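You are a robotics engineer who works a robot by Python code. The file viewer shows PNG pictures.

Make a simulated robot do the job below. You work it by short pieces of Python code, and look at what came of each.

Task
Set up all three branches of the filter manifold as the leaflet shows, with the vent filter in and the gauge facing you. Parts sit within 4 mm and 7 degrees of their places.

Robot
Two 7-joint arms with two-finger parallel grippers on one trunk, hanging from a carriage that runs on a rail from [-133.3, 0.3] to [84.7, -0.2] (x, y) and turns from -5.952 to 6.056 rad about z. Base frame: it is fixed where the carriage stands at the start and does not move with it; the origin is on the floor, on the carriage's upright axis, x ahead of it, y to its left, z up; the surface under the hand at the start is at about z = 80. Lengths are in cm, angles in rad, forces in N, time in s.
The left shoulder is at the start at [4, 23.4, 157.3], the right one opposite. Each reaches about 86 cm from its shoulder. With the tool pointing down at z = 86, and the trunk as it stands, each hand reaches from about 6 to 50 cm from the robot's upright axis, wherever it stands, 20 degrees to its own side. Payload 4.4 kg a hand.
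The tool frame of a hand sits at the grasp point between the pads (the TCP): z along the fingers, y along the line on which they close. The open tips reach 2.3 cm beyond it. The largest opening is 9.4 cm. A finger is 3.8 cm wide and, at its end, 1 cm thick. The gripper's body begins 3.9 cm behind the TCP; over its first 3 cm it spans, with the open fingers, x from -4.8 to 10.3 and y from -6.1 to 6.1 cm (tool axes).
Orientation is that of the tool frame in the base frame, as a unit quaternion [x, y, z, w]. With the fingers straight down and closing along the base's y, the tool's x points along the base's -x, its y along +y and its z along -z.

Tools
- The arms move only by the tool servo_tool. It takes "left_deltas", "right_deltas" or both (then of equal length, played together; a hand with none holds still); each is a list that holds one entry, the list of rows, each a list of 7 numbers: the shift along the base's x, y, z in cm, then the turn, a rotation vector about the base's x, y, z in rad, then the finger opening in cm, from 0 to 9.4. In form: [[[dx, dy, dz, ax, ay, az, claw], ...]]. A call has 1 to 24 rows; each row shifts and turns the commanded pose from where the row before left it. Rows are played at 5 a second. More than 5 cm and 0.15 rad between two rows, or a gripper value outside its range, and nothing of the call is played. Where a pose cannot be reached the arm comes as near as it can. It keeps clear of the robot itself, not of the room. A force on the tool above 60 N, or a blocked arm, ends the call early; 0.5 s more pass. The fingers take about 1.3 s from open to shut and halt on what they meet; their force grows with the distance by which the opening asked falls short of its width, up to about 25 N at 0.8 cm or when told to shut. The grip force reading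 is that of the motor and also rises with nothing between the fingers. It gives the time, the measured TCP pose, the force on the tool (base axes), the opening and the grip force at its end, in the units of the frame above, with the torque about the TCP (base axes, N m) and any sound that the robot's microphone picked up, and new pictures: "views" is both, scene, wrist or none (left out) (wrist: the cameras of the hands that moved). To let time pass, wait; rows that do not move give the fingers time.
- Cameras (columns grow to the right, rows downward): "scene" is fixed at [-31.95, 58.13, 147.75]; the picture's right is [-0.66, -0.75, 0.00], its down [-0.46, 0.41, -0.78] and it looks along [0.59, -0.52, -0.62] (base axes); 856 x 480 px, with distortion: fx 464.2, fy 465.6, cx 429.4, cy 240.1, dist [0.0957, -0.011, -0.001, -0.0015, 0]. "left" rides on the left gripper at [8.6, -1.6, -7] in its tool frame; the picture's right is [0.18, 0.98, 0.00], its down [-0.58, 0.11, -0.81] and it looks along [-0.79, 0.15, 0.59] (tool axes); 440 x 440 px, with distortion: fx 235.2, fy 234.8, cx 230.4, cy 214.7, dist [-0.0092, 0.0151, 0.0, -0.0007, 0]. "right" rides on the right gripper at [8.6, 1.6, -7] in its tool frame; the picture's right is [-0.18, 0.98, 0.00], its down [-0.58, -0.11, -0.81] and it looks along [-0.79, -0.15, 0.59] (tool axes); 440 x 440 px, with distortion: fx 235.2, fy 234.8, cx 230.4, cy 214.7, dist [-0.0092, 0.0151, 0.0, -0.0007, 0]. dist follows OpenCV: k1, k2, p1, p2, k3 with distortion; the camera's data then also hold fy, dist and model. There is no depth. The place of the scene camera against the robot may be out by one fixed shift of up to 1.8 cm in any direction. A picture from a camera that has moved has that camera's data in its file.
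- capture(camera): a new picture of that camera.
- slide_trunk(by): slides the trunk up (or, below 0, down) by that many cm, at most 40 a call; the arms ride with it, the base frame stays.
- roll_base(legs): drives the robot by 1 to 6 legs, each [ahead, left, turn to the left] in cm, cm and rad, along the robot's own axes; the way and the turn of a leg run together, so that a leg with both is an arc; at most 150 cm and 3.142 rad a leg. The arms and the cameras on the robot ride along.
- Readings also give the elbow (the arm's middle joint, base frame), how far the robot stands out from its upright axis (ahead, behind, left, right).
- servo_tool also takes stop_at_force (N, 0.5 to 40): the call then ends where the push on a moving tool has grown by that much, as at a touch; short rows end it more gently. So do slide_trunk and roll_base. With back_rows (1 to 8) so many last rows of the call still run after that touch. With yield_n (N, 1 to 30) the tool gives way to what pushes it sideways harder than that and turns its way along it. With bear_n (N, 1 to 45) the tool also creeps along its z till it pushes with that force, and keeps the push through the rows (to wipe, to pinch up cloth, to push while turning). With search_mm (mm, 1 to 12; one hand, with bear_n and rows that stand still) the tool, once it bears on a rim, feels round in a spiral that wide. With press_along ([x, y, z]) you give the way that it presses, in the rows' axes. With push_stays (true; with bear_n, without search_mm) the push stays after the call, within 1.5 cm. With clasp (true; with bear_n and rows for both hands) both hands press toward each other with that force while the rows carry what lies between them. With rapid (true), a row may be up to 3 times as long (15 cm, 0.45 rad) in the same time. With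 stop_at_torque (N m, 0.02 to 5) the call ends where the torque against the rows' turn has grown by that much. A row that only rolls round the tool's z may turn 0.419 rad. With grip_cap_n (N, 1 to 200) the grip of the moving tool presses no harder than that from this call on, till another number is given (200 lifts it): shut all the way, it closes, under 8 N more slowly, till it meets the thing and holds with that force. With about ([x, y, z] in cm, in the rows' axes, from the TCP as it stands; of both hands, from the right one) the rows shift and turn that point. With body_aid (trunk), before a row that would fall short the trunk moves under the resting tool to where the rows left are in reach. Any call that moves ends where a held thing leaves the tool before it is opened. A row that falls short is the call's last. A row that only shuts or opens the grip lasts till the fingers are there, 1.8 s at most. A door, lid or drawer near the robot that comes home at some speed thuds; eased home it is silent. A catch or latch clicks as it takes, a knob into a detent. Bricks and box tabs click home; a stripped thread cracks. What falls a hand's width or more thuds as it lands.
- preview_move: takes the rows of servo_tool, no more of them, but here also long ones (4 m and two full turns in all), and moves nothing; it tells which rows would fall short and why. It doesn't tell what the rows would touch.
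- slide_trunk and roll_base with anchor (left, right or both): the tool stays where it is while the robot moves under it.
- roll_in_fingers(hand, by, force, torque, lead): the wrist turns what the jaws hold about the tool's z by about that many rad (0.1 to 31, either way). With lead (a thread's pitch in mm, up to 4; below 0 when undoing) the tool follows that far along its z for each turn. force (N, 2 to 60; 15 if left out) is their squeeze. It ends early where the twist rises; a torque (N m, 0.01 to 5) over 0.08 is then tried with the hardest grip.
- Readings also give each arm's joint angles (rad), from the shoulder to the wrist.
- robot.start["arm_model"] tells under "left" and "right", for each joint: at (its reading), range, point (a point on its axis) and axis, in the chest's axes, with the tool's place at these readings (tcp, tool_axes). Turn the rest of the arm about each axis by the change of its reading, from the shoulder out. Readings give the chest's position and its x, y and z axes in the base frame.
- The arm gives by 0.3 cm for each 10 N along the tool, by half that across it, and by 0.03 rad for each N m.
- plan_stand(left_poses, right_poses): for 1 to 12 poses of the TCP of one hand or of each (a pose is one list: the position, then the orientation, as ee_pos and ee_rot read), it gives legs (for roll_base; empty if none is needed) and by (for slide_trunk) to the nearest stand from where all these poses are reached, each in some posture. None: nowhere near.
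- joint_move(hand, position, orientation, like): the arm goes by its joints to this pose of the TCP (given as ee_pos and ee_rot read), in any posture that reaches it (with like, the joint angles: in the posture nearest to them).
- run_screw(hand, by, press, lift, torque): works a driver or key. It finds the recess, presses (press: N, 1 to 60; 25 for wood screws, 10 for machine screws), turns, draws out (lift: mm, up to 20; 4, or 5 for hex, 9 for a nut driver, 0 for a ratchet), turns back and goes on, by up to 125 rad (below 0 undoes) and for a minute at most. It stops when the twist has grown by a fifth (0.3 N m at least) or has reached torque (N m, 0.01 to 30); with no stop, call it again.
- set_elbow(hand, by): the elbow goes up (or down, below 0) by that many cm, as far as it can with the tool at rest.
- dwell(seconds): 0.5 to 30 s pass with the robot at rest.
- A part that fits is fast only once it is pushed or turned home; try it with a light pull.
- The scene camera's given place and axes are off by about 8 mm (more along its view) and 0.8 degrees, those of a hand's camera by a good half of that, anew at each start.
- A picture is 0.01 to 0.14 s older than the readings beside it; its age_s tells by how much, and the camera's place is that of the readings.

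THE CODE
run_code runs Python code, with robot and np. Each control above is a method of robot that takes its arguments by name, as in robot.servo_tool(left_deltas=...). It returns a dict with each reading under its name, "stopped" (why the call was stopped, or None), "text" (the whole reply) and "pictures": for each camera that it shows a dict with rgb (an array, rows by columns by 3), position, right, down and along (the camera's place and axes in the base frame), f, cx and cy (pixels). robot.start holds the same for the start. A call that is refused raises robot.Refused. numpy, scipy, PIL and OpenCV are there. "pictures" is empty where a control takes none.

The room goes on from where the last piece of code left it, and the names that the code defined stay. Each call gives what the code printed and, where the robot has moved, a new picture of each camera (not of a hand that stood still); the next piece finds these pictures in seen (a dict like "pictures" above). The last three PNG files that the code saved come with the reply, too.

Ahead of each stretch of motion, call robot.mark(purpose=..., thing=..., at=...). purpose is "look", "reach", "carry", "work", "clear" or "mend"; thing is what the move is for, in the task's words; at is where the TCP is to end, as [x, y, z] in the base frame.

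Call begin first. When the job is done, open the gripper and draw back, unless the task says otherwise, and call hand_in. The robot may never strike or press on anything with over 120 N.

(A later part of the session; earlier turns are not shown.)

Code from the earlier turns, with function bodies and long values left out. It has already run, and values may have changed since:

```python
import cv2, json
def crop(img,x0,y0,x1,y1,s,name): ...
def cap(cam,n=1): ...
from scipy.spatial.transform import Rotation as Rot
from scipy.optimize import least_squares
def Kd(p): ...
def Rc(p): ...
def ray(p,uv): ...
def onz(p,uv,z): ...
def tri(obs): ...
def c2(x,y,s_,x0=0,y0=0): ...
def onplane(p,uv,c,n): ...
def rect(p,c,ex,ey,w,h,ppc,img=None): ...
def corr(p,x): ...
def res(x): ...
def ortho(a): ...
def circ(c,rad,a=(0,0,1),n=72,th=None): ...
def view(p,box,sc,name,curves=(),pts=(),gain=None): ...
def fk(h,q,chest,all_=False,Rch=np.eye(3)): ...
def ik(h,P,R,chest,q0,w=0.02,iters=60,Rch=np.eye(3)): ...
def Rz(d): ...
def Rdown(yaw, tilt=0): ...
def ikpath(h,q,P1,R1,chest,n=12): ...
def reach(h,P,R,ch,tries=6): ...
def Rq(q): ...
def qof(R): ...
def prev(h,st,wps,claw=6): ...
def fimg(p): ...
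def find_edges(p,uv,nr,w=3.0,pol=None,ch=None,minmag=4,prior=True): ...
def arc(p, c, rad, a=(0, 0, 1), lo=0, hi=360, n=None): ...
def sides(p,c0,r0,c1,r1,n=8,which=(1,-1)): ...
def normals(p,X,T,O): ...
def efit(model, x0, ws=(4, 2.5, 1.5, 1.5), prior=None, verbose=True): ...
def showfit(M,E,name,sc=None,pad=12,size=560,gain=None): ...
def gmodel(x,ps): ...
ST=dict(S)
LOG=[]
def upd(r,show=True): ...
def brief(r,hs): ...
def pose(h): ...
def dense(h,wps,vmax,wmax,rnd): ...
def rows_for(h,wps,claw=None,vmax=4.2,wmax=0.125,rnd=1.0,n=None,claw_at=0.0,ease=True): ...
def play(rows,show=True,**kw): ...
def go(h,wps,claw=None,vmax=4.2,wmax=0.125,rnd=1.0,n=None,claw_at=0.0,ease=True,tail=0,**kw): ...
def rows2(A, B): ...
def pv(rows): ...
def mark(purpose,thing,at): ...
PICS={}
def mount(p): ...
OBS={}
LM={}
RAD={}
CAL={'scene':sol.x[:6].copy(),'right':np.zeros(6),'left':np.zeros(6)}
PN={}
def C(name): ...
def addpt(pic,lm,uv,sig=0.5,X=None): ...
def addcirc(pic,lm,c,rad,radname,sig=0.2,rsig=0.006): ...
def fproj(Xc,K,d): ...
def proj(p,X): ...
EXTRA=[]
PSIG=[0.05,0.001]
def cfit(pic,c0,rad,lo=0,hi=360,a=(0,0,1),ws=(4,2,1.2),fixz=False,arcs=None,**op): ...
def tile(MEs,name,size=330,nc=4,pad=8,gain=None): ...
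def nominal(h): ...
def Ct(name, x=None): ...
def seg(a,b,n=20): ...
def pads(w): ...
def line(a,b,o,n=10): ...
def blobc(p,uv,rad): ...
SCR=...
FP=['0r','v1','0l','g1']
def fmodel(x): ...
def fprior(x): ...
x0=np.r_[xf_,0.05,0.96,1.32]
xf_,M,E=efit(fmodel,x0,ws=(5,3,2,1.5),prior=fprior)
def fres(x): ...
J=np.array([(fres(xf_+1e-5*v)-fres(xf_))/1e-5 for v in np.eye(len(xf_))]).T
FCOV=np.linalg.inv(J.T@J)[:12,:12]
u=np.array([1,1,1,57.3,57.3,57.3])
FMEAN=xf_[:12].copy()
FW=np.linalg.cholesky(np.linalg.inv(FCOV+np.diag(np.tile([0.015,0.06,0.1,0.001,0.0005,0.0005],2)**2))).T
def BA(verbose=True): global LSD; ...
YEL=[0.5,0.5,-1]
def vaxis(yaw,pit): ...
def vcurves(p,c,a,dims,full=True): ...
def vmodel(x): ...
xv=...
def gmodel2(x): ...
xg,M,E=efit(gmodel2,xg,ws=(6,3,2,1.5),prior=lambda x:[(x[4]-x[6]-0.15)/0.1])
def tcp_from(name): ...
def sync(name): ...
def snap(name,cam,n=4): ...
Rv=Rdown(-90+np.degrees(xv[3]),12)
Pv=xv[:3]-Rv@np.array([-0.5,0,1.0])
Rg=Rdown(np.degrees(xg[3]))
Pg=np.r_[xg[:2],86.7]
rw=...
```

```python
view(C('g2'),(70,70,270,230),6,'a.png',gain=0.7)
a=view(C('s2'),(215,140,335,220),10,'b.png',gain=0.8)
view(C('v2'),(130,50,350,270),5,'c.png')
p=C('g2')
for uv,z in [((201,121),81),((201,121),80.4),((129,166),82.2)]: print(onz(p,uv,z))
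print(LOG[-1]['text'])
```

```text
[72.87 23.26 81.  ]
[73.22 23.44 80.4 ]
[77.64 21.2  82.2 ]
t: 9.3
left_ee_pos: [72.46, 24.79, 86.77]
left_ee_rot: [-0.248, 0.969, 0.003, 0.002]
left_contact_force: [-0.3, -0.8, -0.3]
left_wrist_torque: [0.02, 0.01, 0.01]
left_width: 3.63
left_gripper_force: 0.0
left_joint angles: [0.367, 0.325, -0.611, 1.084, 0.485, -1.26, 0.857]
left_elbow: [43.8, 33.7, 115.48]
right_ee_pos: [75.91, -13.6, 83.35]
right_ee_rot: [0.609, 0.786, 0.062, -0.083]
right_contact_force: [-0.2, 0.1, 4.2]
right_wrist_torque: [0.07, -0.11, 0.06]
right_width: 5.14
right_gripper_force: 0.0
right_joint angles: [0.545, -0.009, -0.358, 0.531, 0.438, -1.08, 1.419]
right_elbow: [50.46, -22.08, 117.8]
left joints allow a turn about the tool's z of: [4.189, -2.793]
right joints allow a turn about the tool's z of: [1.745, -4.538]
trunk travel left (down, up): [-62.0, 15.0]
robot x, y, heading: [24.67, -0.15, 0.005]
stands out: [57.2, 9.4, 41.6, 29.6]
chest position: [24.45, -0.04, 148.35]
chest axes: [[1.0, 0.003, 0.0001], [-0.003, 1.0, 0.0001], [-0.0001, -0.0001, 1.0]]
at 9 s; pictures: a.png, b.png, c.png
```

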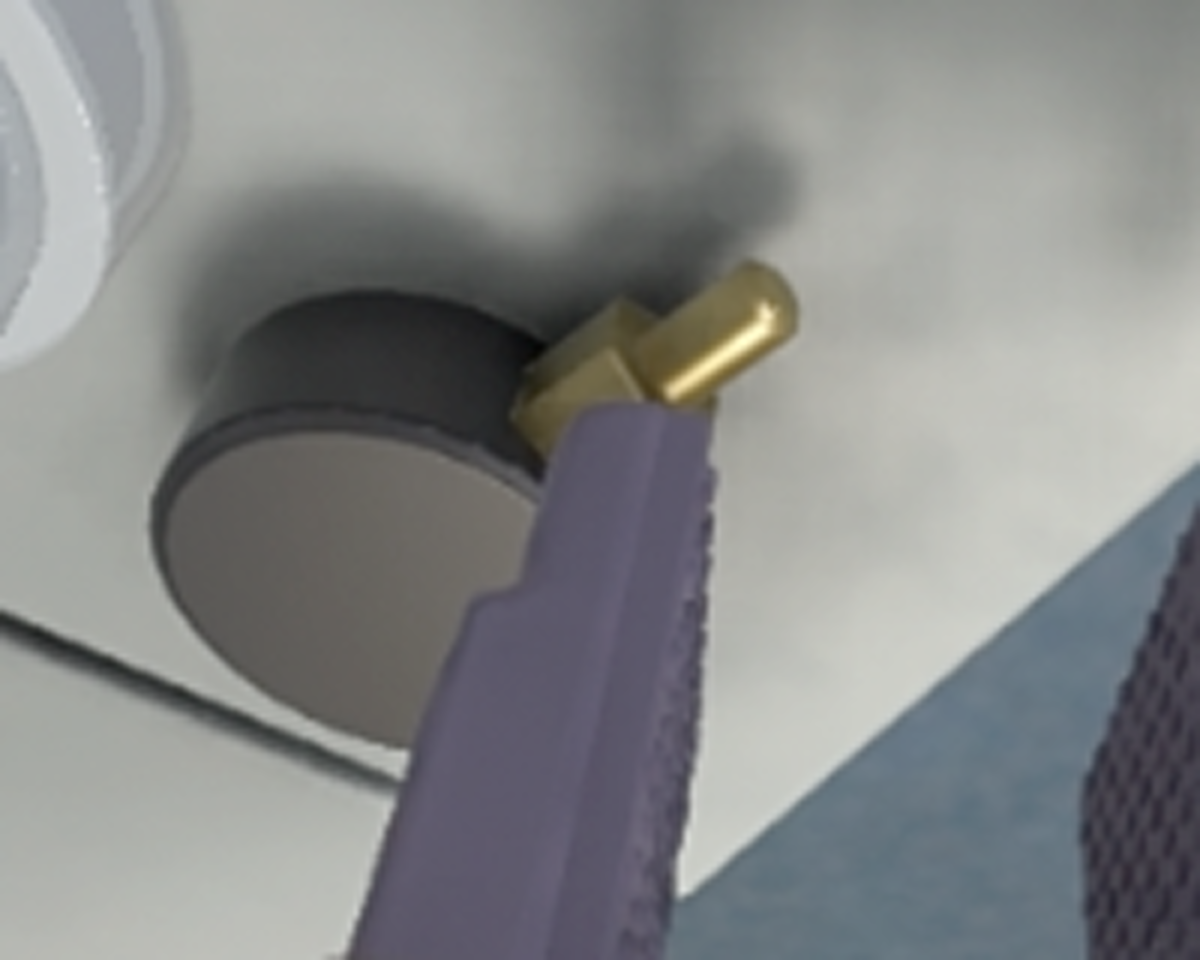

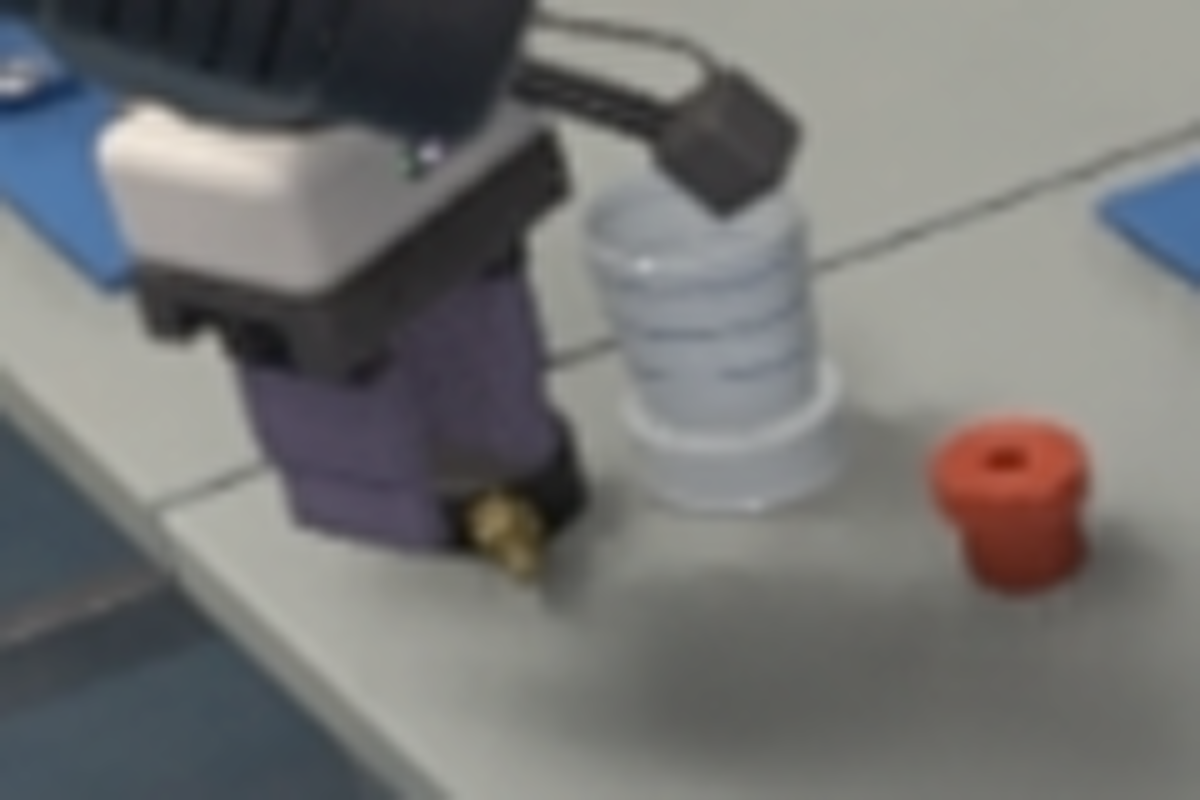

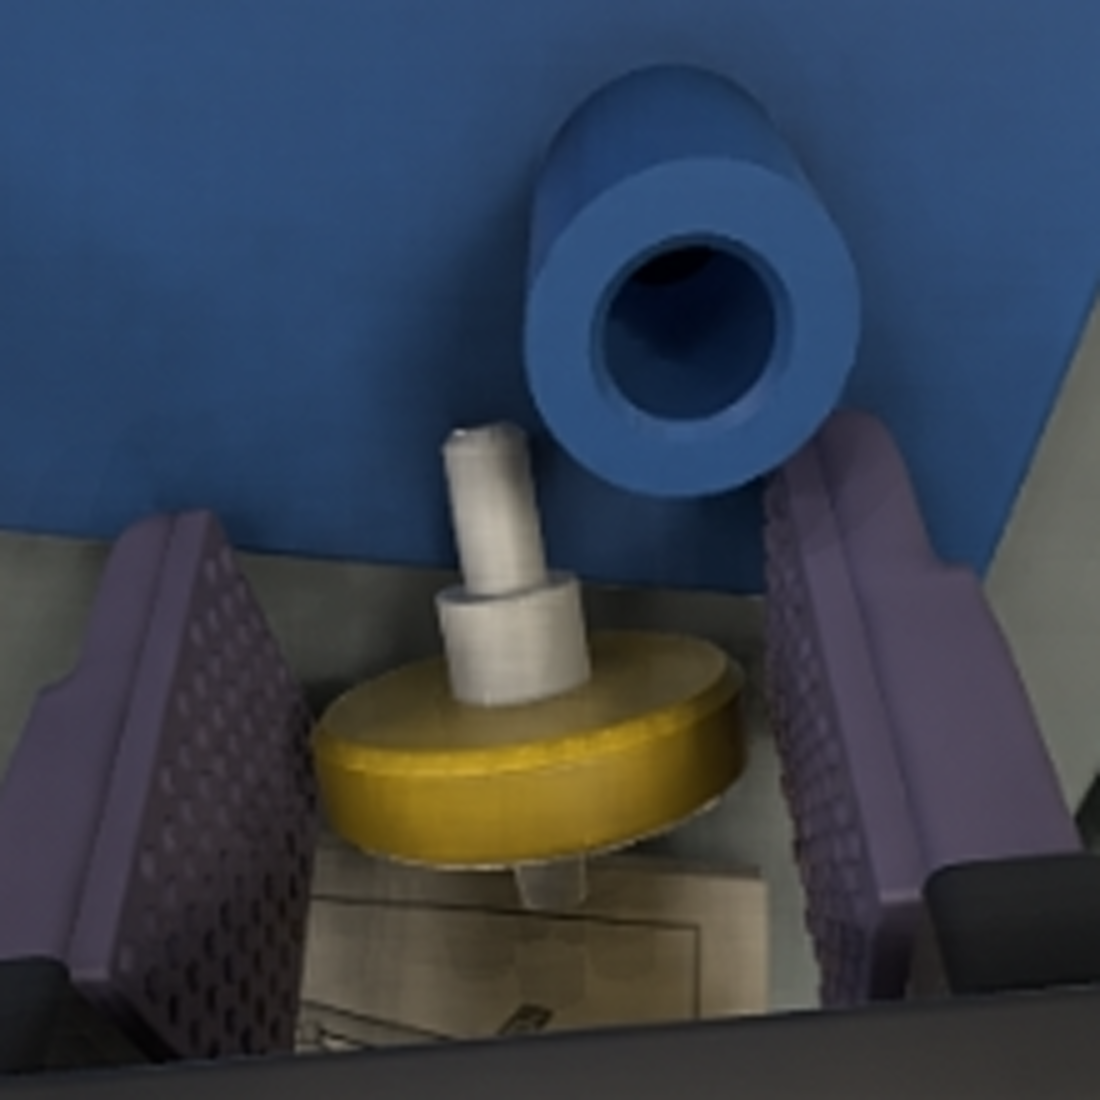

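```python
print(np.array(rw['left']))
ME=[]
for pic,lm,rad,rn in [('v2','post1',1.1,'post'),('v2','post2',1.0,'post2'),('v1','post1',1.1,'post'),('v1','post2',1.0,'post2')]:
    c,rad,M,E=cfit(pic,LM[lm],rad,fixz=True,ws=(3,1.5,1.2));ME.append((M,E));addcirc(pic,lm,c,rad,rn,0.2,0.005)
addpt('v2','lcorner',c2(766,878,5,130,50),0.7)
p=C('g2');cg=onz(p,c2(372,590,6,70,70),82.2)
c,rad,M,E=cfit('g2',cg,2.33,fixz=True,ws=(5,3,1.5,1.2),arcs=[(-150,40,dict(pol=-1))]);ME.append((M,E))
c,rad,M,E=cfit('g2',cg,2.33,fixz=True,ws=(5,3,1.5,1.2),arcs=[(-40,150,dict(pol=-1))]);ME.append((M,E))
tile(ME,'a.png',nc=3,size=400)
BA()
def vmodel(x,pics=('v1','v2','0r')):
    c=x[:3];a=vaxis(x[3],x[4]);o=[]
    for nm in pics:
        p=C(nm);cv=vcurves(p,c,a,x[5:13]);o+=cv if nm!='v2' else cv[:-1]
        for cc,d_ in ((c+a*x[10],a),(c-a*x[12],-a))[:1 if nm=='v2' else 2]:
            v=np.cross(a,p['position']-cc);v/=np.linalg.norm(v);o.append((p,line(cc-v*.12,cc+v*.12,d_,3),dict(pol=-1)))
    return o
xv,M,E=efit(vmodel,xv,ws=(4,3,2,1.5),prior=lambda x:[(x[8]-1.4)/.05]);showfit(M,E,'b.png',size=480)
P,R=tcp_from('v2');print('vent in tool',R.T@(xv[:3]-P),R.T@vaxis(*xv[3:5]))
for k in ['v1','v2','g1','g2']:
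    p=PICS[k];h=p['cam'];Pf,Rf=fk(h,p['q'],np.array([24.45,-0.04,148.35]),Rch=Rz(-0.17));print(k,'reading',p['Rt'].T@(p['position']-p['tcp']),'fk',Rf.T@(p['position']-Pf),'PN',PN.get(k))
```

```text
[[ 0.07  0.04 -0.65  0.   -0.    0.01  3.6 ]
 [ 0.15  0.1  -1.45  0.   -0.    0.01  3.6 ]
 [ 0.12  0.08 -1.62  0.   -0.    0.01  3.6 ]
 [ 0.06  0.04 -1.62  0.   -0.    0.    3.6 ]
 [ 0.01  0.   -1.62  0.   -0.    0.    3.6 ]
 [ 0.    0.   -1.38  0.    0.   -0.    3.6 ]
 [ 0.    0.   -0.57  0.    0.   -0.    3.6 ]]
v2 [76.68 -9.37 83.57] r 1.105 n 60 med 0.08
v2 [68.63 -9.37 82.36] r 1.003 n 59 med 0.06
v1 [76.66 -9.34 83.57] r 1.099 n 47 med 0.06
v1 [68.66 -9.34 82.36] r 0.999 n 33 med 0.11
g2 [77.73 21.73 82.2 ] r 2.219 n 17 med 0.14
g2 [77.77 21.72 82.2 ] r 2.257 n 24 med 0.10
chi2/n 0.17
scene [-0.5  -0.   -0.13 -0.38 -0.37  0.32] +- [0.57 0.59 0.42 0.25 0.25 0.21]
right [-0.18 -0.09  0.16 -0.15  0.28  0.04] +- [0.02 0.06 0.08 0.12 0.08 0.06]
left [ 0.4  -0.3   0.52  0.23 -0.05 -0.53] +- [0.02 0.07 0.09 0.13 0.08 0.05]
{'frit': 1.911, 'stop': 1.976, 'post': 1.095, 'post2': 0.995}
fit [75.964, -13.871, 82.095, 0.252, 0.335, 2.143, 0.905, 0.685, 1.4, 0.386, 2.976, 0.349, 1.908] | n,med px [(8, 0.1), (23, 0.27), (6, 0.59), (6, 0.44), (8, 0.11), (14, 0.15), (10, 0.04), (3, 0.1), (3, 0.1), (6, 0.06), (23, 0.13), (6, 0.1), (6, 0.09), (8, 0.06), (14, 0.14), (3, 0.14), (8, 0.16), (23, 0.18), (6, 0.12), (6, 0.13), (8, 0.31), (14, 0.32), (10, 0.49), (3, 0.27), (3, 0.33)]
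vent in tool [-0.44  0.05  0.95] [0.86 0.   0.52]
v1 reading [ 8.44  1.56 -6.95] fk [ 8.75  1.72 -6.76] PN [-0.   -0.01 -0.01  0.   -0.    0.  ]
v2 reading [ 8.48  1.54 -6.79] fk [ 8.71  1.65 -6.7 ] PN [-0.   -0.01  0.01 -0.    0.    0.  ]
g1 reading [ 8.54 -1.66 -7.11] fk [ 8.59 -1.34 -6.97] PN None
g2 reading [ 8.39 -1.68 -7.08] fk [ 8.45 -1.37 -7.01] PN None
at 9 s; pictures: a.png, b.png
```

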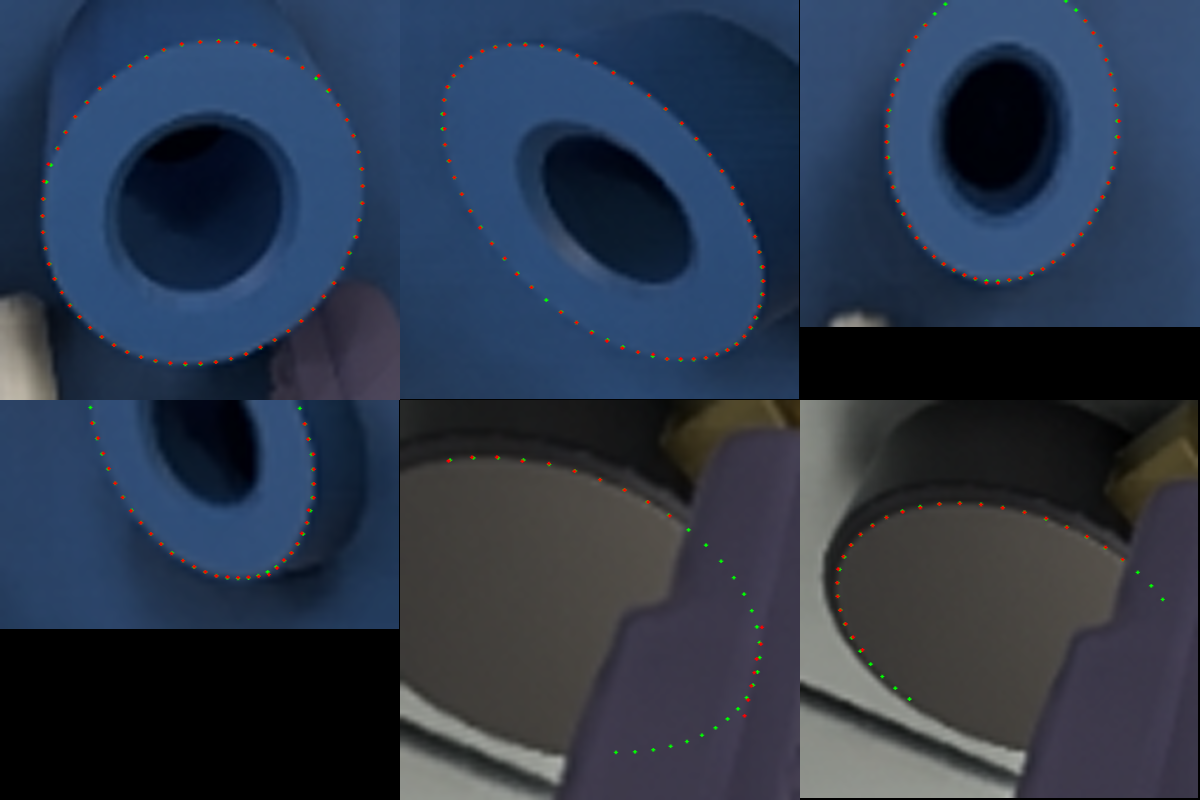

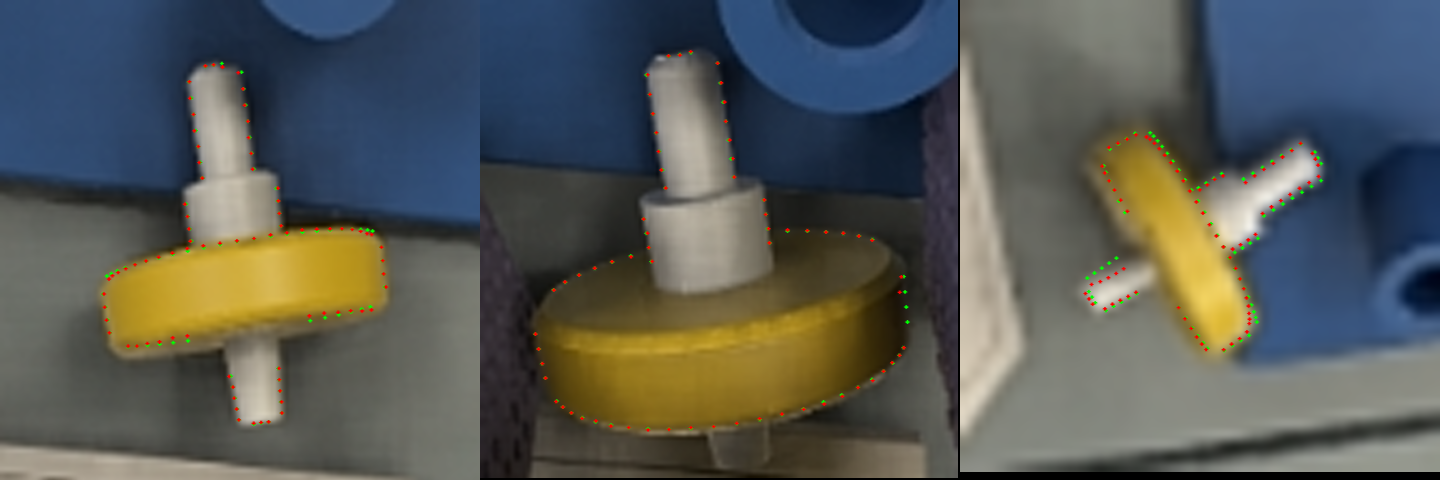

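```python
p=C('g2');cg=np.array([77.75,21.72,81.1])
tipg=onz(p,c2(775,285,6,70,70),81.1);sdir=(tipg-cg)[:2];print(tipg,np.linalg.norm(sdir),np.degrees(np.arctan2(sdir[1],sdir[0])))
yawg=np.degrees(np.arctan2(sdir[1],sdir[0]))-180;print(yawg)
qL_=np.array(ST['left_joint angles']);qR_=np.array(ST['right_joint angles'])
for th in [40,48]:
  for xc in [46,52]:
    Rg=Rdown(yawg,th);ch=np.array([xc,0,148.35])
    q,e,er,el=ikpath('left',qL_,[80,21,97],Rg,ch);print(th,xc,'hover',q,round(e,2),el)
    q,e,er,el=ikpath('left',q,[78.6,21.3,83.1],Rg,ch);print('   grasp',q,round(e,2),el)
    for xb in [-10,-20,-30]:
        ch=np.array([xb,0,148.35]);q2=q
        for f in [.25,.5,.75,1]:
            q2,e,er,el=ikpath('left',q2,np.array([xb+80-xc,21,100])*(1-f)+f*np.array([-7.6,-10,97]),Rdown(yawg*(1-f)+f*90,th-90*f),ch,4)
        q2,e,er,el=ikpath('left',q2,[-7.6,-10,92.5],Rdown(90,th-90),ch,4)
        print('      ins',xb,q2,round(e,2),round(er,2),el)
for xb in [-5,-10,-15,-20,-25]:
    ch=np.array([xb,0,148.35]);q2,e,er,el=ikpath('right',qR_,[xb+50,-12,100],Rdown(-75,12),ch)
    for f in [.25,.5,.75,1]:
        q2,e,er,el=ikpath('right',q2,np.array([xb+50,-12,100])*(1-f)+f*np.array([28.6,-10,96]),Rdown(-75*(1-f)+f*90,12-70*f),ch,4)
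    q2,e,er,el=ikpath('right',q2,[28.6,-10.2,90],Rdown(90,-58),ch,4)
    print('vent ins',xb,q2,round(e,2),round(er,2),el)
```

```text
[72.7  23.01 81.1 ] 5.210071722469558 165.7046691834258
-14.295330816574193
40 46 hover [ 0.44  0.49 -0.98  1.47  1.   -1.98  0.56] 0.0 [ 66.13  38.9  118.14]
   grasp [ 0.43  0.3  -1.07  0.91  0.88 -1.64  0.3 ] 0.0 [ 66.7   31.96 115.78]
      ins -10 [-0.42 -0.38 -0.99  1.08 -0.94 -1.98  2.72] 1.23 0.04 [-18.15   7.07 116.78]
      ins -20 [-0.22 -0.38 -0.96  1.06 -0.83 -1.99  2.61] 1.81 0.06 [-21.53   7.13 114.94]
      ins -30 [ 0.42 -0.38 -1.63  0.76  0.36 -1.99  2.98] 1.57 0.04 [-12.61   6.61 117.53]
40 52 hover [ 0.31  0.55 -0.95  1.66  0.98 -1.98  0.65] 0.0 [ 67.77  41.   117.28]
   grasp [ 0.3   0.39 -1.05  1.14  0.84 -1.66  0.41] 0.0 [ 67.99  35.21 114.74]
      ins -10 [-0.42 -0.38 -0.99  1.08 -0.94 -1.98  2.72] 1.22 0.04 [-18.14   7.07 116.77]
      ins -20 [-0.22 -0.38 -0.96  1.06 -0.83 -1.99  2.61] 1.81 0.06 [-21.54   7.13 114.94]
      ins -30 [ 0.41 -0.38 -1.62  0.76  0.35 -1.99  2.97] 1.6 0.04 [-12.71   6.6  117.49]
48 46 hover [ 0.56  0.49 -1.16  1.36  1.19 -1.98  0.59] 0.0 [ 69.29  38.61 119.89]
   grasp [ 0.53  0.24 -1.25  0.7   1.06 -1.66  0.25] 0.0 [ 69.75  29.31 116.93]
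      ins -10 [-0.45 -0.38 -0.98  1.14 -0.93 -1.92  2.69] 0.0 0.0 [-19.04   7.1  117.12]
      ins -20 [-0.2  -0.38 -0.99  1.11 -0.74 -1.98  2.62] 0.0 0.0 [-21.11   7.08 114.9 ]
      ins -30 [ 0.08 -0.38 -1.02  0.97 -0.47 -1.99  2.63] 0.19 0.01 [-21.58   7.02 114.83]
48 52 hover [ 0.43  0.56 -1.12  1.56  1.16 -1.98  0.69] 0.0 [ 71.06  40.97 118.72]
   grasp [ 0.4   0.36 -1.21  1.    1.02 -1.69  0.4 ] 0.0 [ 71.21  33.76 115.58]
      ins -10 [-0.45 -0.38 -0.98  1.14 -0.93 -1.92  2.69] 0.0 0.0 [-19.03   7.1  117.11]
      ins -20 [-0.2  -0.38 -0.99  1.11 -0.74 -1.98  2.62] 0.0 0.0 [-21.11   7.08 114.9 ]
      ins -30 [ 0.08 -0.38 -1.02  0.97 -0.47 -1.99  2.63] 0.19 0.01 [-21.58   7.02 114.83]
vent ins -5 [ 1.    0.47 -2.41  1.39  0.89  0.49 -0.02] 0.0 0.0 [ 26.57 -38.53 127.76]
vent ins -10 [ 1.07  0.36 -2.55  1.24  0.94  0.62  0.1 ] 0.0 0.0 [ 24.14 -34.9  129.05]
vent ins -15 [ 0.51  0.47 -1.23  1.06  2.16 -0.75 -1.88] 0.0 0.0 [  6.97 -37.93 118.7 ]
vent ins -20 [ 0.59  0.36 -1.17  0.81  2.17 -0.89 -1.95] 0.0 0.0 [  5.01 -33.77 118.96]
vent ins -25 [ 0.74  0.09 -1.02  0.2   2.14 -1.13 -2.18] 0.0 0.0 [  5.39 -24.01 121.61]
at 9 s; pictures: none, as the robot has not moved
```

```python
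def ikpath(h,q,P1,R1,chest,n=12,hd=0,trace=None):
    Rch=Rz(hd);p0,Ra=fk(h,q,chest,Rch=Rch);rv=Rot.from_matrix(R1@Ra.T).as_rotvec()
    for t in np.linspace(0,1,n+1)[1:]:
        q,e,er,el=ik(h,p0+(np.array(P1)-p0)*t,Rot.from_rotvec(rv*t).as_matrix()@Ra,chest,q,Rch=Rch)
        if trace is not None: trace.append((q,e,er,el))
    return q,e,er,el
th=50
qh,e,er,el=ikpath('left',qL_,[80,21,92],Rdown(yawg,th),np.array([50,0,148.35]));print(qh,e)
qv,e,er,el=ikpath('right',qR_,[75,-12,100],Rdown(-75,12),np.array([24.45,0,148.35]))
for hd in [0,-15,-30]:
    for xb in [-12,-20,-28]:
        ch=np.array([xb,0,148.35]);q2=qh;p0,_=fk('left',q2,ch,Rch=Rz(hd))
        for f in [.25,.5,.75,1]:
            q2,e,er,el=ikpath('left',q2,(p0+[0,0,8])*(1-f)+f*np.array([-7.6,-10,97]),Rdown((yawg+hd)*(1-f)+f*90,th-90*f),ch,4,hd)
        e0=e;q2,e,er,el=ikpath('left',q2,[-7.6,-10,92.5],Rdown(90,th-90),ch,4,hd)
        print(hd,xb,'gauge',q2,round(e0,2),round(e,2),el)
        q2=qv;p0,_=fk('right',q2,ch,Rch=Rz(hd));tr=[]
        for f in [.25,.5,.75,1]:
            q2,e,er,el=ikpath('right',q2,p0*(1-f)+f*np.array([28.6,-10,96]),Rdown((-75+hd)*(1-f)+f*90,12-70*f),ch,4,hd,tr)
        q2,e,er,el=ikpath('right',q2,[28.6,-10.2,90],Rdown(90,-58),ch,4,hd,tr)
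        print('       vent',q2,round(e,2),el,'min elbow y',round(min(t[3][1] for t in tr),1),'start',p0)
```

```text
[ 0.4   0.43 -1.02  1.28  1.   -1.98  0.5 ] 0.0013359701187940914
0 -12 gauge [-0.43 -0.38 -0.96  1.18 -0.92 -1.9   2.64] 0.0 0.0 [-20.43   7.21 116.81]
       vent [ 1.08  0.34 -2.54  1.17  0.89  0.65  0.18] 0.0 [ 22.39 -34.14 129.01] min elbow y -45.1 start [ 38.55 -12.   100.  ]
0 -20 gauge [-0.23 -0.38 -0.95  1.14 -0.77 -1.95  2.59] 0.69 0.0 [-22.03   7.13 115.03]
       vent [ 0.59  0.36 -1.16  0.81  2.16 -0.89 -1.94] 0.0 [  4.98 -33.76 118.93] min elbow y -42.3 start [ 30.55 -12.   100.  ]
0 -28 gauge [-0.01 -0.38 -0.98  1.04 -0.57 -1.97  2.59] 1.29 0.0 [-22.43   7.1  114.54]
       vent [ 0.68  0.17 -0.93  0.45  1.99 -1.1  -2.02] 3.26 [  0.8  -27.21 120.37] min elbow y -38.4 start [ 22.55 -12.   100.  ]
-15 -12 gauge [-0.39 -0.38 -0.85  1.24 -0.81 -1.95  2.77] 0.82 0.0 [-16.81   8.86 116.21]
       vent [ 0.61  0.25 -1.37  0.91  2.11 -0.85 -1.9 ] 0.0 [  5.22 -35.35 118.37] min elbow y -44.0 start [ 33.72 -24.67 100.  ]
-15 -20 gauge [-0.26 -0.38 -0.76  1.25 -0.79 -1.97  2.64] 1.19 0.0 [-20.51   7.91 114.94]
       vent [ 0.71 -0.06 -1.13  0.3   2.03 -1.12 -2.12] 1.12 [  3.5  -25.47 120.99] min elbow y -40.4 start [ 25.72 -24.67 100.  ]
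-15 -28 gauge [-0.11 -0.38 -0.66  1.2  -0.75 -1.96  2.54] 1.33 0.0 [-23.29   6.73 114.23]
       vent [ 0.78 -0.15 -1.    0.16  1.94 -1.19 -2.13] 7.64 [ -2.06 -22.68 123.47] min elbow y -36.1 start [ 17.72 -24.67 100.  ]
-30 -12 gauge [-0.38 -0.38 -0.72  1.32 -0.73 -1.99  2.87] 1.54 0.0 [-13.76   9.76 115.9 ]
       vent [ 0.67 -0.14 -1.37  0.42  2.05 -1.09 -2.08] 0.0 [  4.17 -26.65 120.12] min elbow y -41.5 start [ 25.78 -35.67 100.  ]
-30 -20 gauge [-0.29 -0.38 -0.58  1.37 -0.78 -1.98  2.69] 1.61 0.0 [-18.99   8.56 114.93]
       vent [ 0.74 -0.36 -1.02  0.05  1.77 -1.22 -2.2 ] 6.48 [  0.52 -20.84 124.22] min elbow y -37.6 start [ 17.78 -35.67 100.  ]
-30 -28 gauge [-0.18 -0.38 -0.43  1.36 -0.81 -1.96  2.54] 1.47 0.0 [-23.22   6.81 114.11]
       vent [ 0.65 -0.23 -0.98  0.45  1.56 -1.22 -1.9 ] 13.81 [-10.59 -24.26 120.98] min elbow y -33.9 start [  9.78 -35.67 100.  ]
at 9 s; pictures: none, as the robot has not moved
```

```python
for th in [50,56]:
  for xb,zc in [(-5,148.35),(-12,148.35),(-20,148.35),(-5,154),(-12,154)]:
    off=np.array([24.45-xb,0,148.35-zc]);w=[(np.array([56,21,97.]),Rdown(yawg,th))]
    for f in [.25,.5,.75,1]: w.append((w[0][0]*(1-f)+f*(np.array([-7.6,-10,97])+off),Rdown(yawg*(1-f)+f*90,th-90*f)))
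    w.append((np.array([-7.6,-10,92.5])+off,Rdown(90,th-90)))
    print(th,xb,zc,prev('left',ST,w,3.6))
for th in [50,56]:
  for xc in [46,50,55]:
    off=np.array([24.45-xc,0,0]);print('pick',th,xc,prev('left',ST,[(np.array([82,21,94.])+off,Rdown(yawg,th)),(np.array([78.6,21.3,83.1])+off,Rdown(yawg,th))],3.6))
```

```text
50 -5 148.35 left hand would fall short: row 5, 6 (row 5: the arm would meet the robot's body; short by 4.5 cm and 0.244 rad; no clear posture reaches the last pose from here; it does with the tool turned by [-0.262, 0.0, 0.0] rad about the base axes; with body_aid the robot looks for a place from which the rows are in reach)
50 -12 148.35 left hand would fall short: row 5, 6 (row 5: the arm would meet the robot's body; short by 4.4 cm and 0.262 rad; no clear posture reaches the last pose from here; it does with the tool turned by [-0.262, 0.0, 0.0] rad about the base axes; with body_aid the robot looks for a place from which the rows are in reach)
50 -20 148.35 left hand would fall short: row 5, 6 (row 5: the arm would meet the robot's body; short by 4.3 cm and 0.297 rad; the last pose is in reach with the trunk moved by -15.0 cm; with body_aid the robot looks for a place from which the rows are in reach)
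50 -5 154 left hand would fall short: row 5, 6 (row 5: the arm would meet the robot's body; short by 3.8 cm and 0.209 rad; no clear posture reaches the last pose from here; it does with the tool turned by [-0.367, -0.279, -0.244] rad about the base axes; with body_aid the robot looks for a place from which the rows are in reach)
50 -12 154 left hand would fall short: row 5, 6 (row 5: the arm would meet the robot's body; short by 3.4 cm and 0.209 rad; no clear posture reaches the last pose from here; it does with the tool turned by [-0.367, -0.279, -0.244] rad about the base axes; with body_aid the robot looks for a place from which the rows are in reach)
56 -5 148.35 left hand would fall short: row 5, 6 (row 5: the arm would meet the robot's body; short by 2.9 cm and 0.157 rad; no clear posture reaches the last pose from here; it does with the tool turned by [-0.192, -0.157, -0.105] rad about the base axes; with body_aid the robot looks for a place from which the rows are in reach)
56 -12 148.35 left hand would fall short: row 5, 6 (row 5: the arm would meet the robot's body; short by 3.1 cm and 0.192 rad; no clear posture reaches the last pose from here; it does with the tool turned by [-0.192, -0.157, -0.105] rad about the base axes; with body_aid the robot looks for a place from which the rows are in reach)
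56 -20 148.35 left hand would fall short: row 5, 6 (row 5: the arm would meet the robot's body; short by 3.3 cm and 0.227 rad; the last pose is in reach with the trunk moved by -10.0 cm; with body_aid the robot looks for a place from which the rows are in reach)
56 -5 154 left hand would fall short: row 5, 6 (row 5: the arm would meet the robot's body; short by 1.9 cm and 0.105 rad; no clear posture reaches the last pose from here; it does with the tool turned by [-0.262, 0.0, 0.0] rad about the base axes; with body_aid the robot looks for a place from which the rows are in reach)
56 -12 154 left hand would fall short: row 5, 6 (row 5: the arm would meet the robot's body; short by 1.7 cm and 0.105 rad; no clear posture reaches the last pose from here; it does with the tool turned by [-0.192, -0.157, -0.105] rad about the base axes; with body_aid the robot looks for a place from which the rows are in reach)
pick 50 46 every row is in reach
pick 50 50 every row is in reach
pick 50 55 every row is in reach
pick 56 46 every row is in reach
pick 56 50 every row is in reach
pick 56 55 every row is in reach
at 9 s; pictures: scene
```

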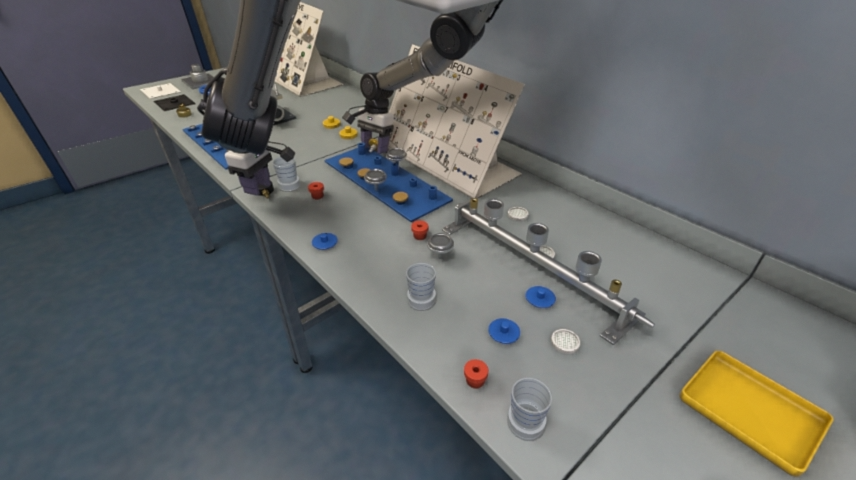

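```python
def tohere(w,xb,zc,hd):
    ch=np.array(ST['chest position']);h0=ST['robot x, y, heading'][2]*57.3;Rr=Rz(h0-hd)
    return [(ch+Rr@(np.array(P)-[xb,0,zc]),Rr@R) for P,R in w]
th=50
for hd in [-45,-60,-75,-90]:
  for xb in [-15,-25,-35]:
    e=tohere([([-7.6,-10,97],Rdown(90,th-90)),([-7.6,-10,92.5],Rdown(90,th-90))],xb,148.35,hd);w=[(np.array([56,21,97.]),Rdown(yawg,th))]
    for f in [.25,.5,.75,1]: w.append((w[0][0]*(1-f)+f*e[0][0],Rdown(yawg*(1-f)+f*(90-hd),th-90*f)))
    print('left',hd,xb,prev('left',ST,w+[e[1]],3.6)[:170])
for hd,xc,zc in [(0,60,148),(0,70,148),(0,60,138),(0,70,138),(30,60,148),(45,60,148),(45,50,148),(60,60,148)]:
    e=tohere([([82,21,93.],Rdown(yawg,th)),([78.6,21.3,83.1],Rdown(yawg,th))],xc,zc,hd)
    print('right pick',hd,xc,zc,prev('right',ST,[(np.array([70,-10,100.]),Rdown(-45,10))]+e,5.2)[:170])
```

```text
left -45 -15 left hand would fall short: row 5, 6 (row 5: the arm would meet the robot's body; short by 4.5 cm and 0.471 rad; another posture of the arm reaches the last pose; with bo
left -45 -25 left hand would fall short: row 5, 6 (row 5: the arm would meet the robot's body; short by 2.6 cm and 0.401 rad; another posture of the arm reaches the last pose; with bo
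left -45 -35 left hand would fall short: row 5, 6 (row 5: joint 6, 7 at its end (1 is at the shoulder); short by 1.7 cm and 0.506 rad; another posture of the arm reaches the last pose
left -60 -15 left hand would fall short: row 5, 6 (row 5: the arm would meet the robot's body; short by 4.3 cm and 0.506 rad; another posture of the arm reaches the last pose; with bo
left -60 -25 left hand would fall short: row 5, 6 (row 5: the arm would meet the robot's body; short by 2.4 cm and 0.454 rad; another posture of the arm reaches the last pose; with bo
left -60 -35 left hand would fall short: row 5, 6 (row 5: joint 6, 7 at its end (1 is at the shoulder); short by 1.7 cm and 0.541 rad; another posture of the arm reaches the last pose
left -75 -15 left hand would fall short: row 5, 6 (row 5: the arm would meet the robot's body; short by 4.1 cm and 0.559 rad; another posture of the arm reaches the last pose; with bo
left -75 -25 left hand would fall short: row 5, 6 (row 5: the arm would meet the robot's body; short by 2.5 cm and 0.489 rad; another posture of the arm reaches the last pose; with bo
left -75 -35 left hand would fall short: row 5, 6 (row 5: joint 6, 7 at its end (1 is at the shoulder); short by 2.5 cm and 0.576 rad; another posture of the arm reaches the last pose
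left -90 -15 left hand would fall short: row 5, 6 (row 5: the arm would meet the robot's body; short by 4.0 cm and 0.576 rad; another posture of the arm reaches the last pose; with bo
left -90 -25 left hand would fall short: row 5, 6 (row 5: the arm would meet the robot's body; short by 2.8 cm and 0.489 rad; another posture of the arm reaches the last pose; with bo
left -90 -35 left hand would fall short: row 5, 6 (row 5: the arm would meet the robot's body; short by 2.4 cm and 0.384 rad; another posture of the arm reaches the last pose; with bo
right pick 0 60 148 right hand would fall short: row 2, 3 (row 2: the arm would meet the robot's body; short by 1.2 cm and 0.035 rad; the last pose is in reach with the trunk moved by -15.0 
right pick 0 70 148 right hand would fall short: row 3 (row 3: the arm would meet the robot's body; short by 9.3 cm and 0.0 rad; the last pose is in reach with the trunk moved by -10.0 cm; w
right pick 0 60 138 every row is in reach
right pick 0 70 138 every row is in reach
right pick 30 60 148 every row is in reach
right pick 45 60 148 every row is in reach
right pick 45 50 148 every row is in reach
right pick 60 60 148 every row is in reach
at 9 s; pictures: scene
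```

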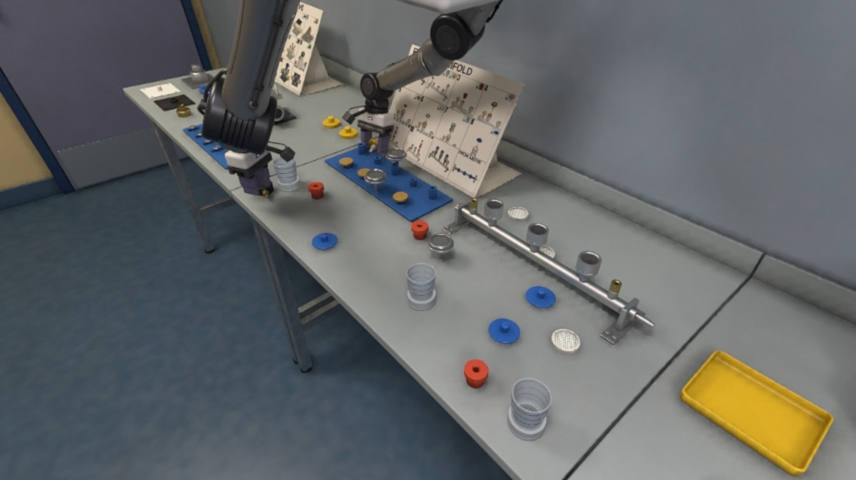

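```python
s_=C('0s')
view(C('s2'),(0,0,400,230),3.5,'a.png',gain=0.6)
view(s_,(640,200,856,400),6,'b.png',gain=0.7)
view(C('g2'),(300,180,440,400),5,'c.png',gain=0.6)
```

```text
at 9 s; pictures: a.png, b.png, c.png
```

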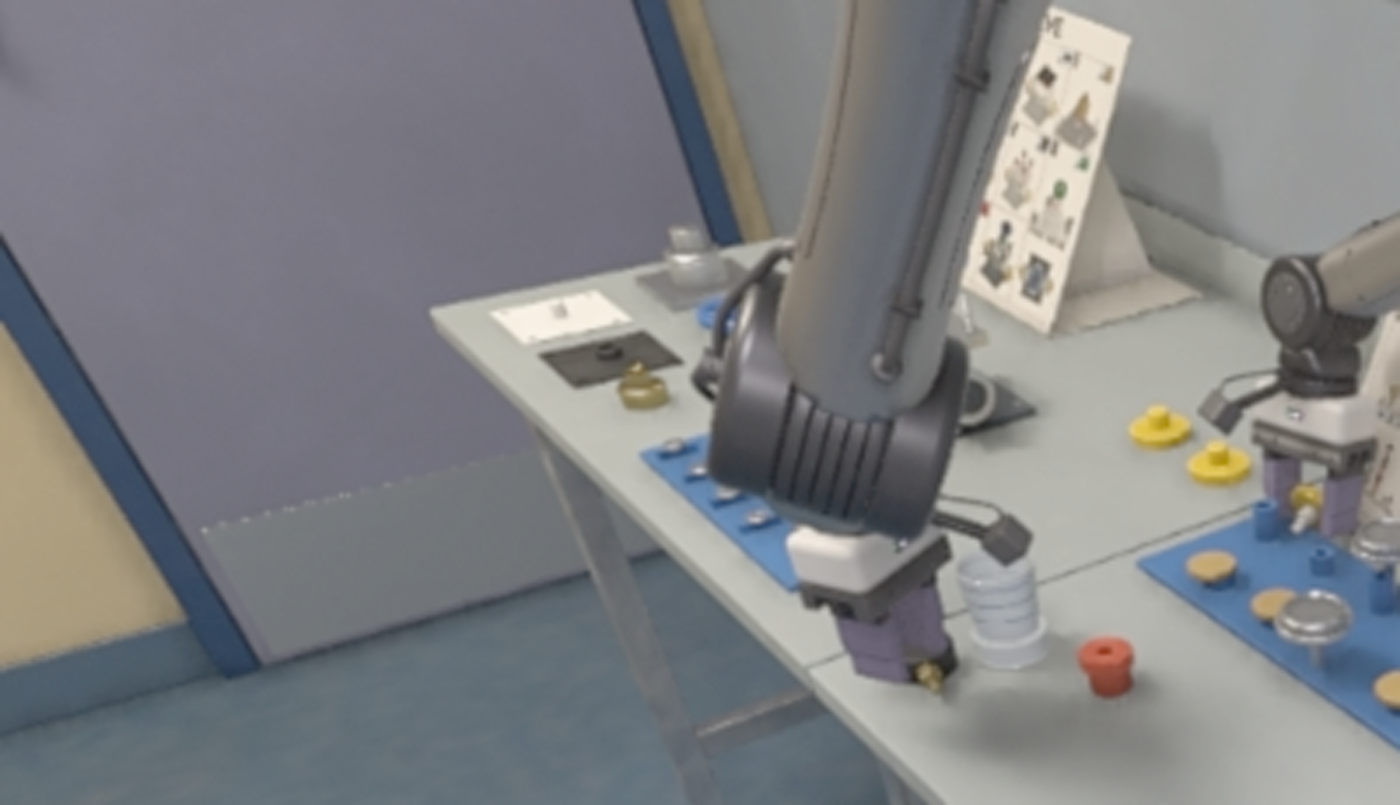

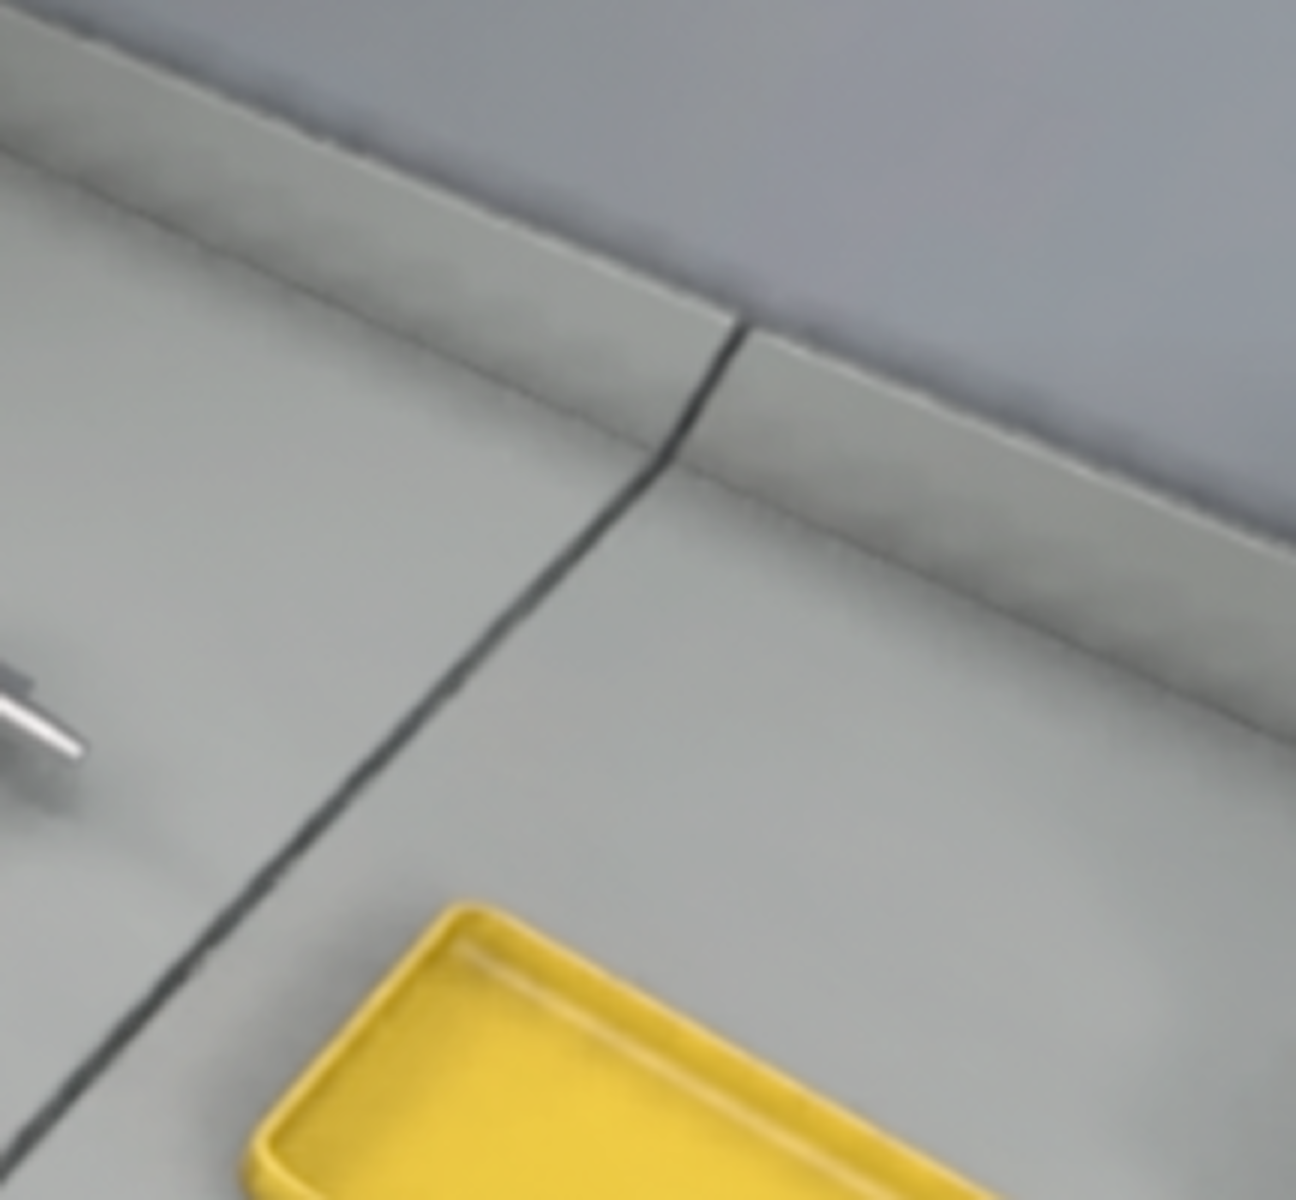

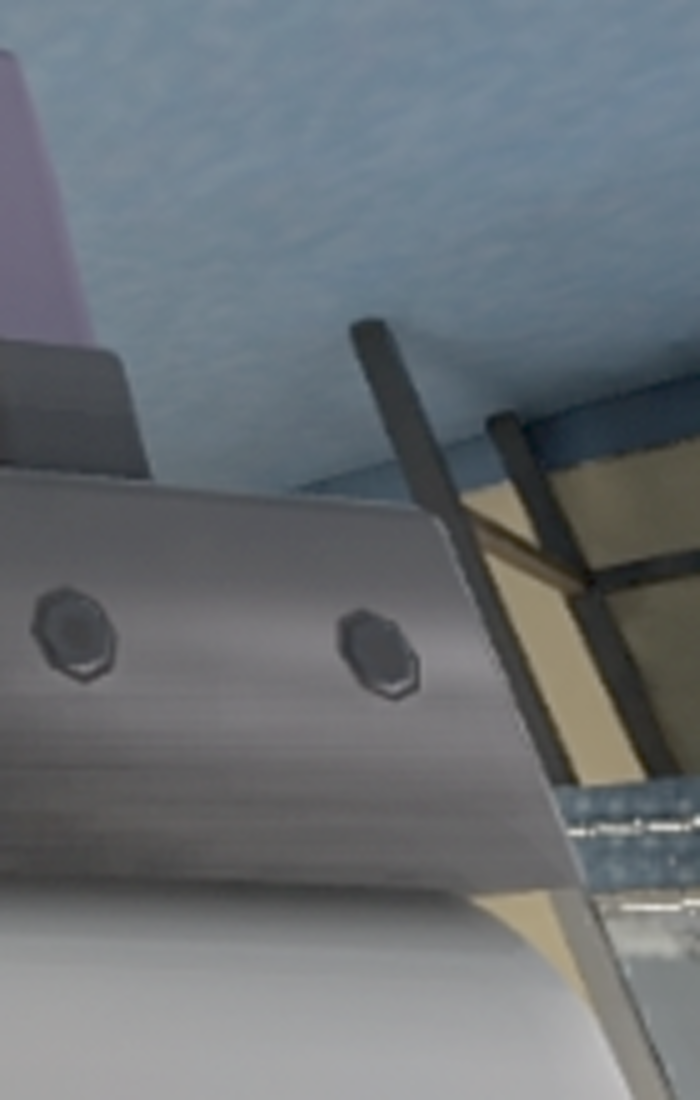

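```python
s_=C('s2') if 's2' in PICS else s_
a=onz(s_,c2(265,662,3.5),0);b=onz(s_,c2(590,570,3.5),0);c=onz(s_,c2(3,738,3.5),0);print(a,b,c)
xw=(a[0]+b[0])/2
for dx in (0,2):
  for uv in [c2(702,5,3.5),c2(770,232,3.5),c2(668,5,3.5)]: print(dx,onplane(s_,uv,np.array([xw+dx,0,0]),np.array([1.,0,0])))
u=onz(s_,c2(665,458,6,640,200),80);print('upstand foot',u,onplane(s_,c2(745,322,6,640,200),u,np.array([0,1.,0])))
print(onz(s_,c2(1195,295,3.5),80),onz(s_,c2(1050,335,3.5),80))
view(C('0r'),(0,170,260,300),5,'a.png',gain=0.6)
```

```text
[275.68  55.05   0.  ] [274.54   7.21   0.  ] [275.42  87.07   0.  ]
0 [275.11 -40.45  83.3 ]
0 [275.11 -40.06  48.62]
0 [275.11 -35.4   83.88]
2 [277.11 -41.09  82.88]
2 [277.11 -40.7   47.98]
2 [277.11 -36.02  83.47]
upstand foot [-20.55 -38.1   80.  ] [-20.54 -38.1   86.05]
[129.11 -36.24  80.  ] [129.41 -18.22  80.  ]
at 9 s; pictures: a.png
```

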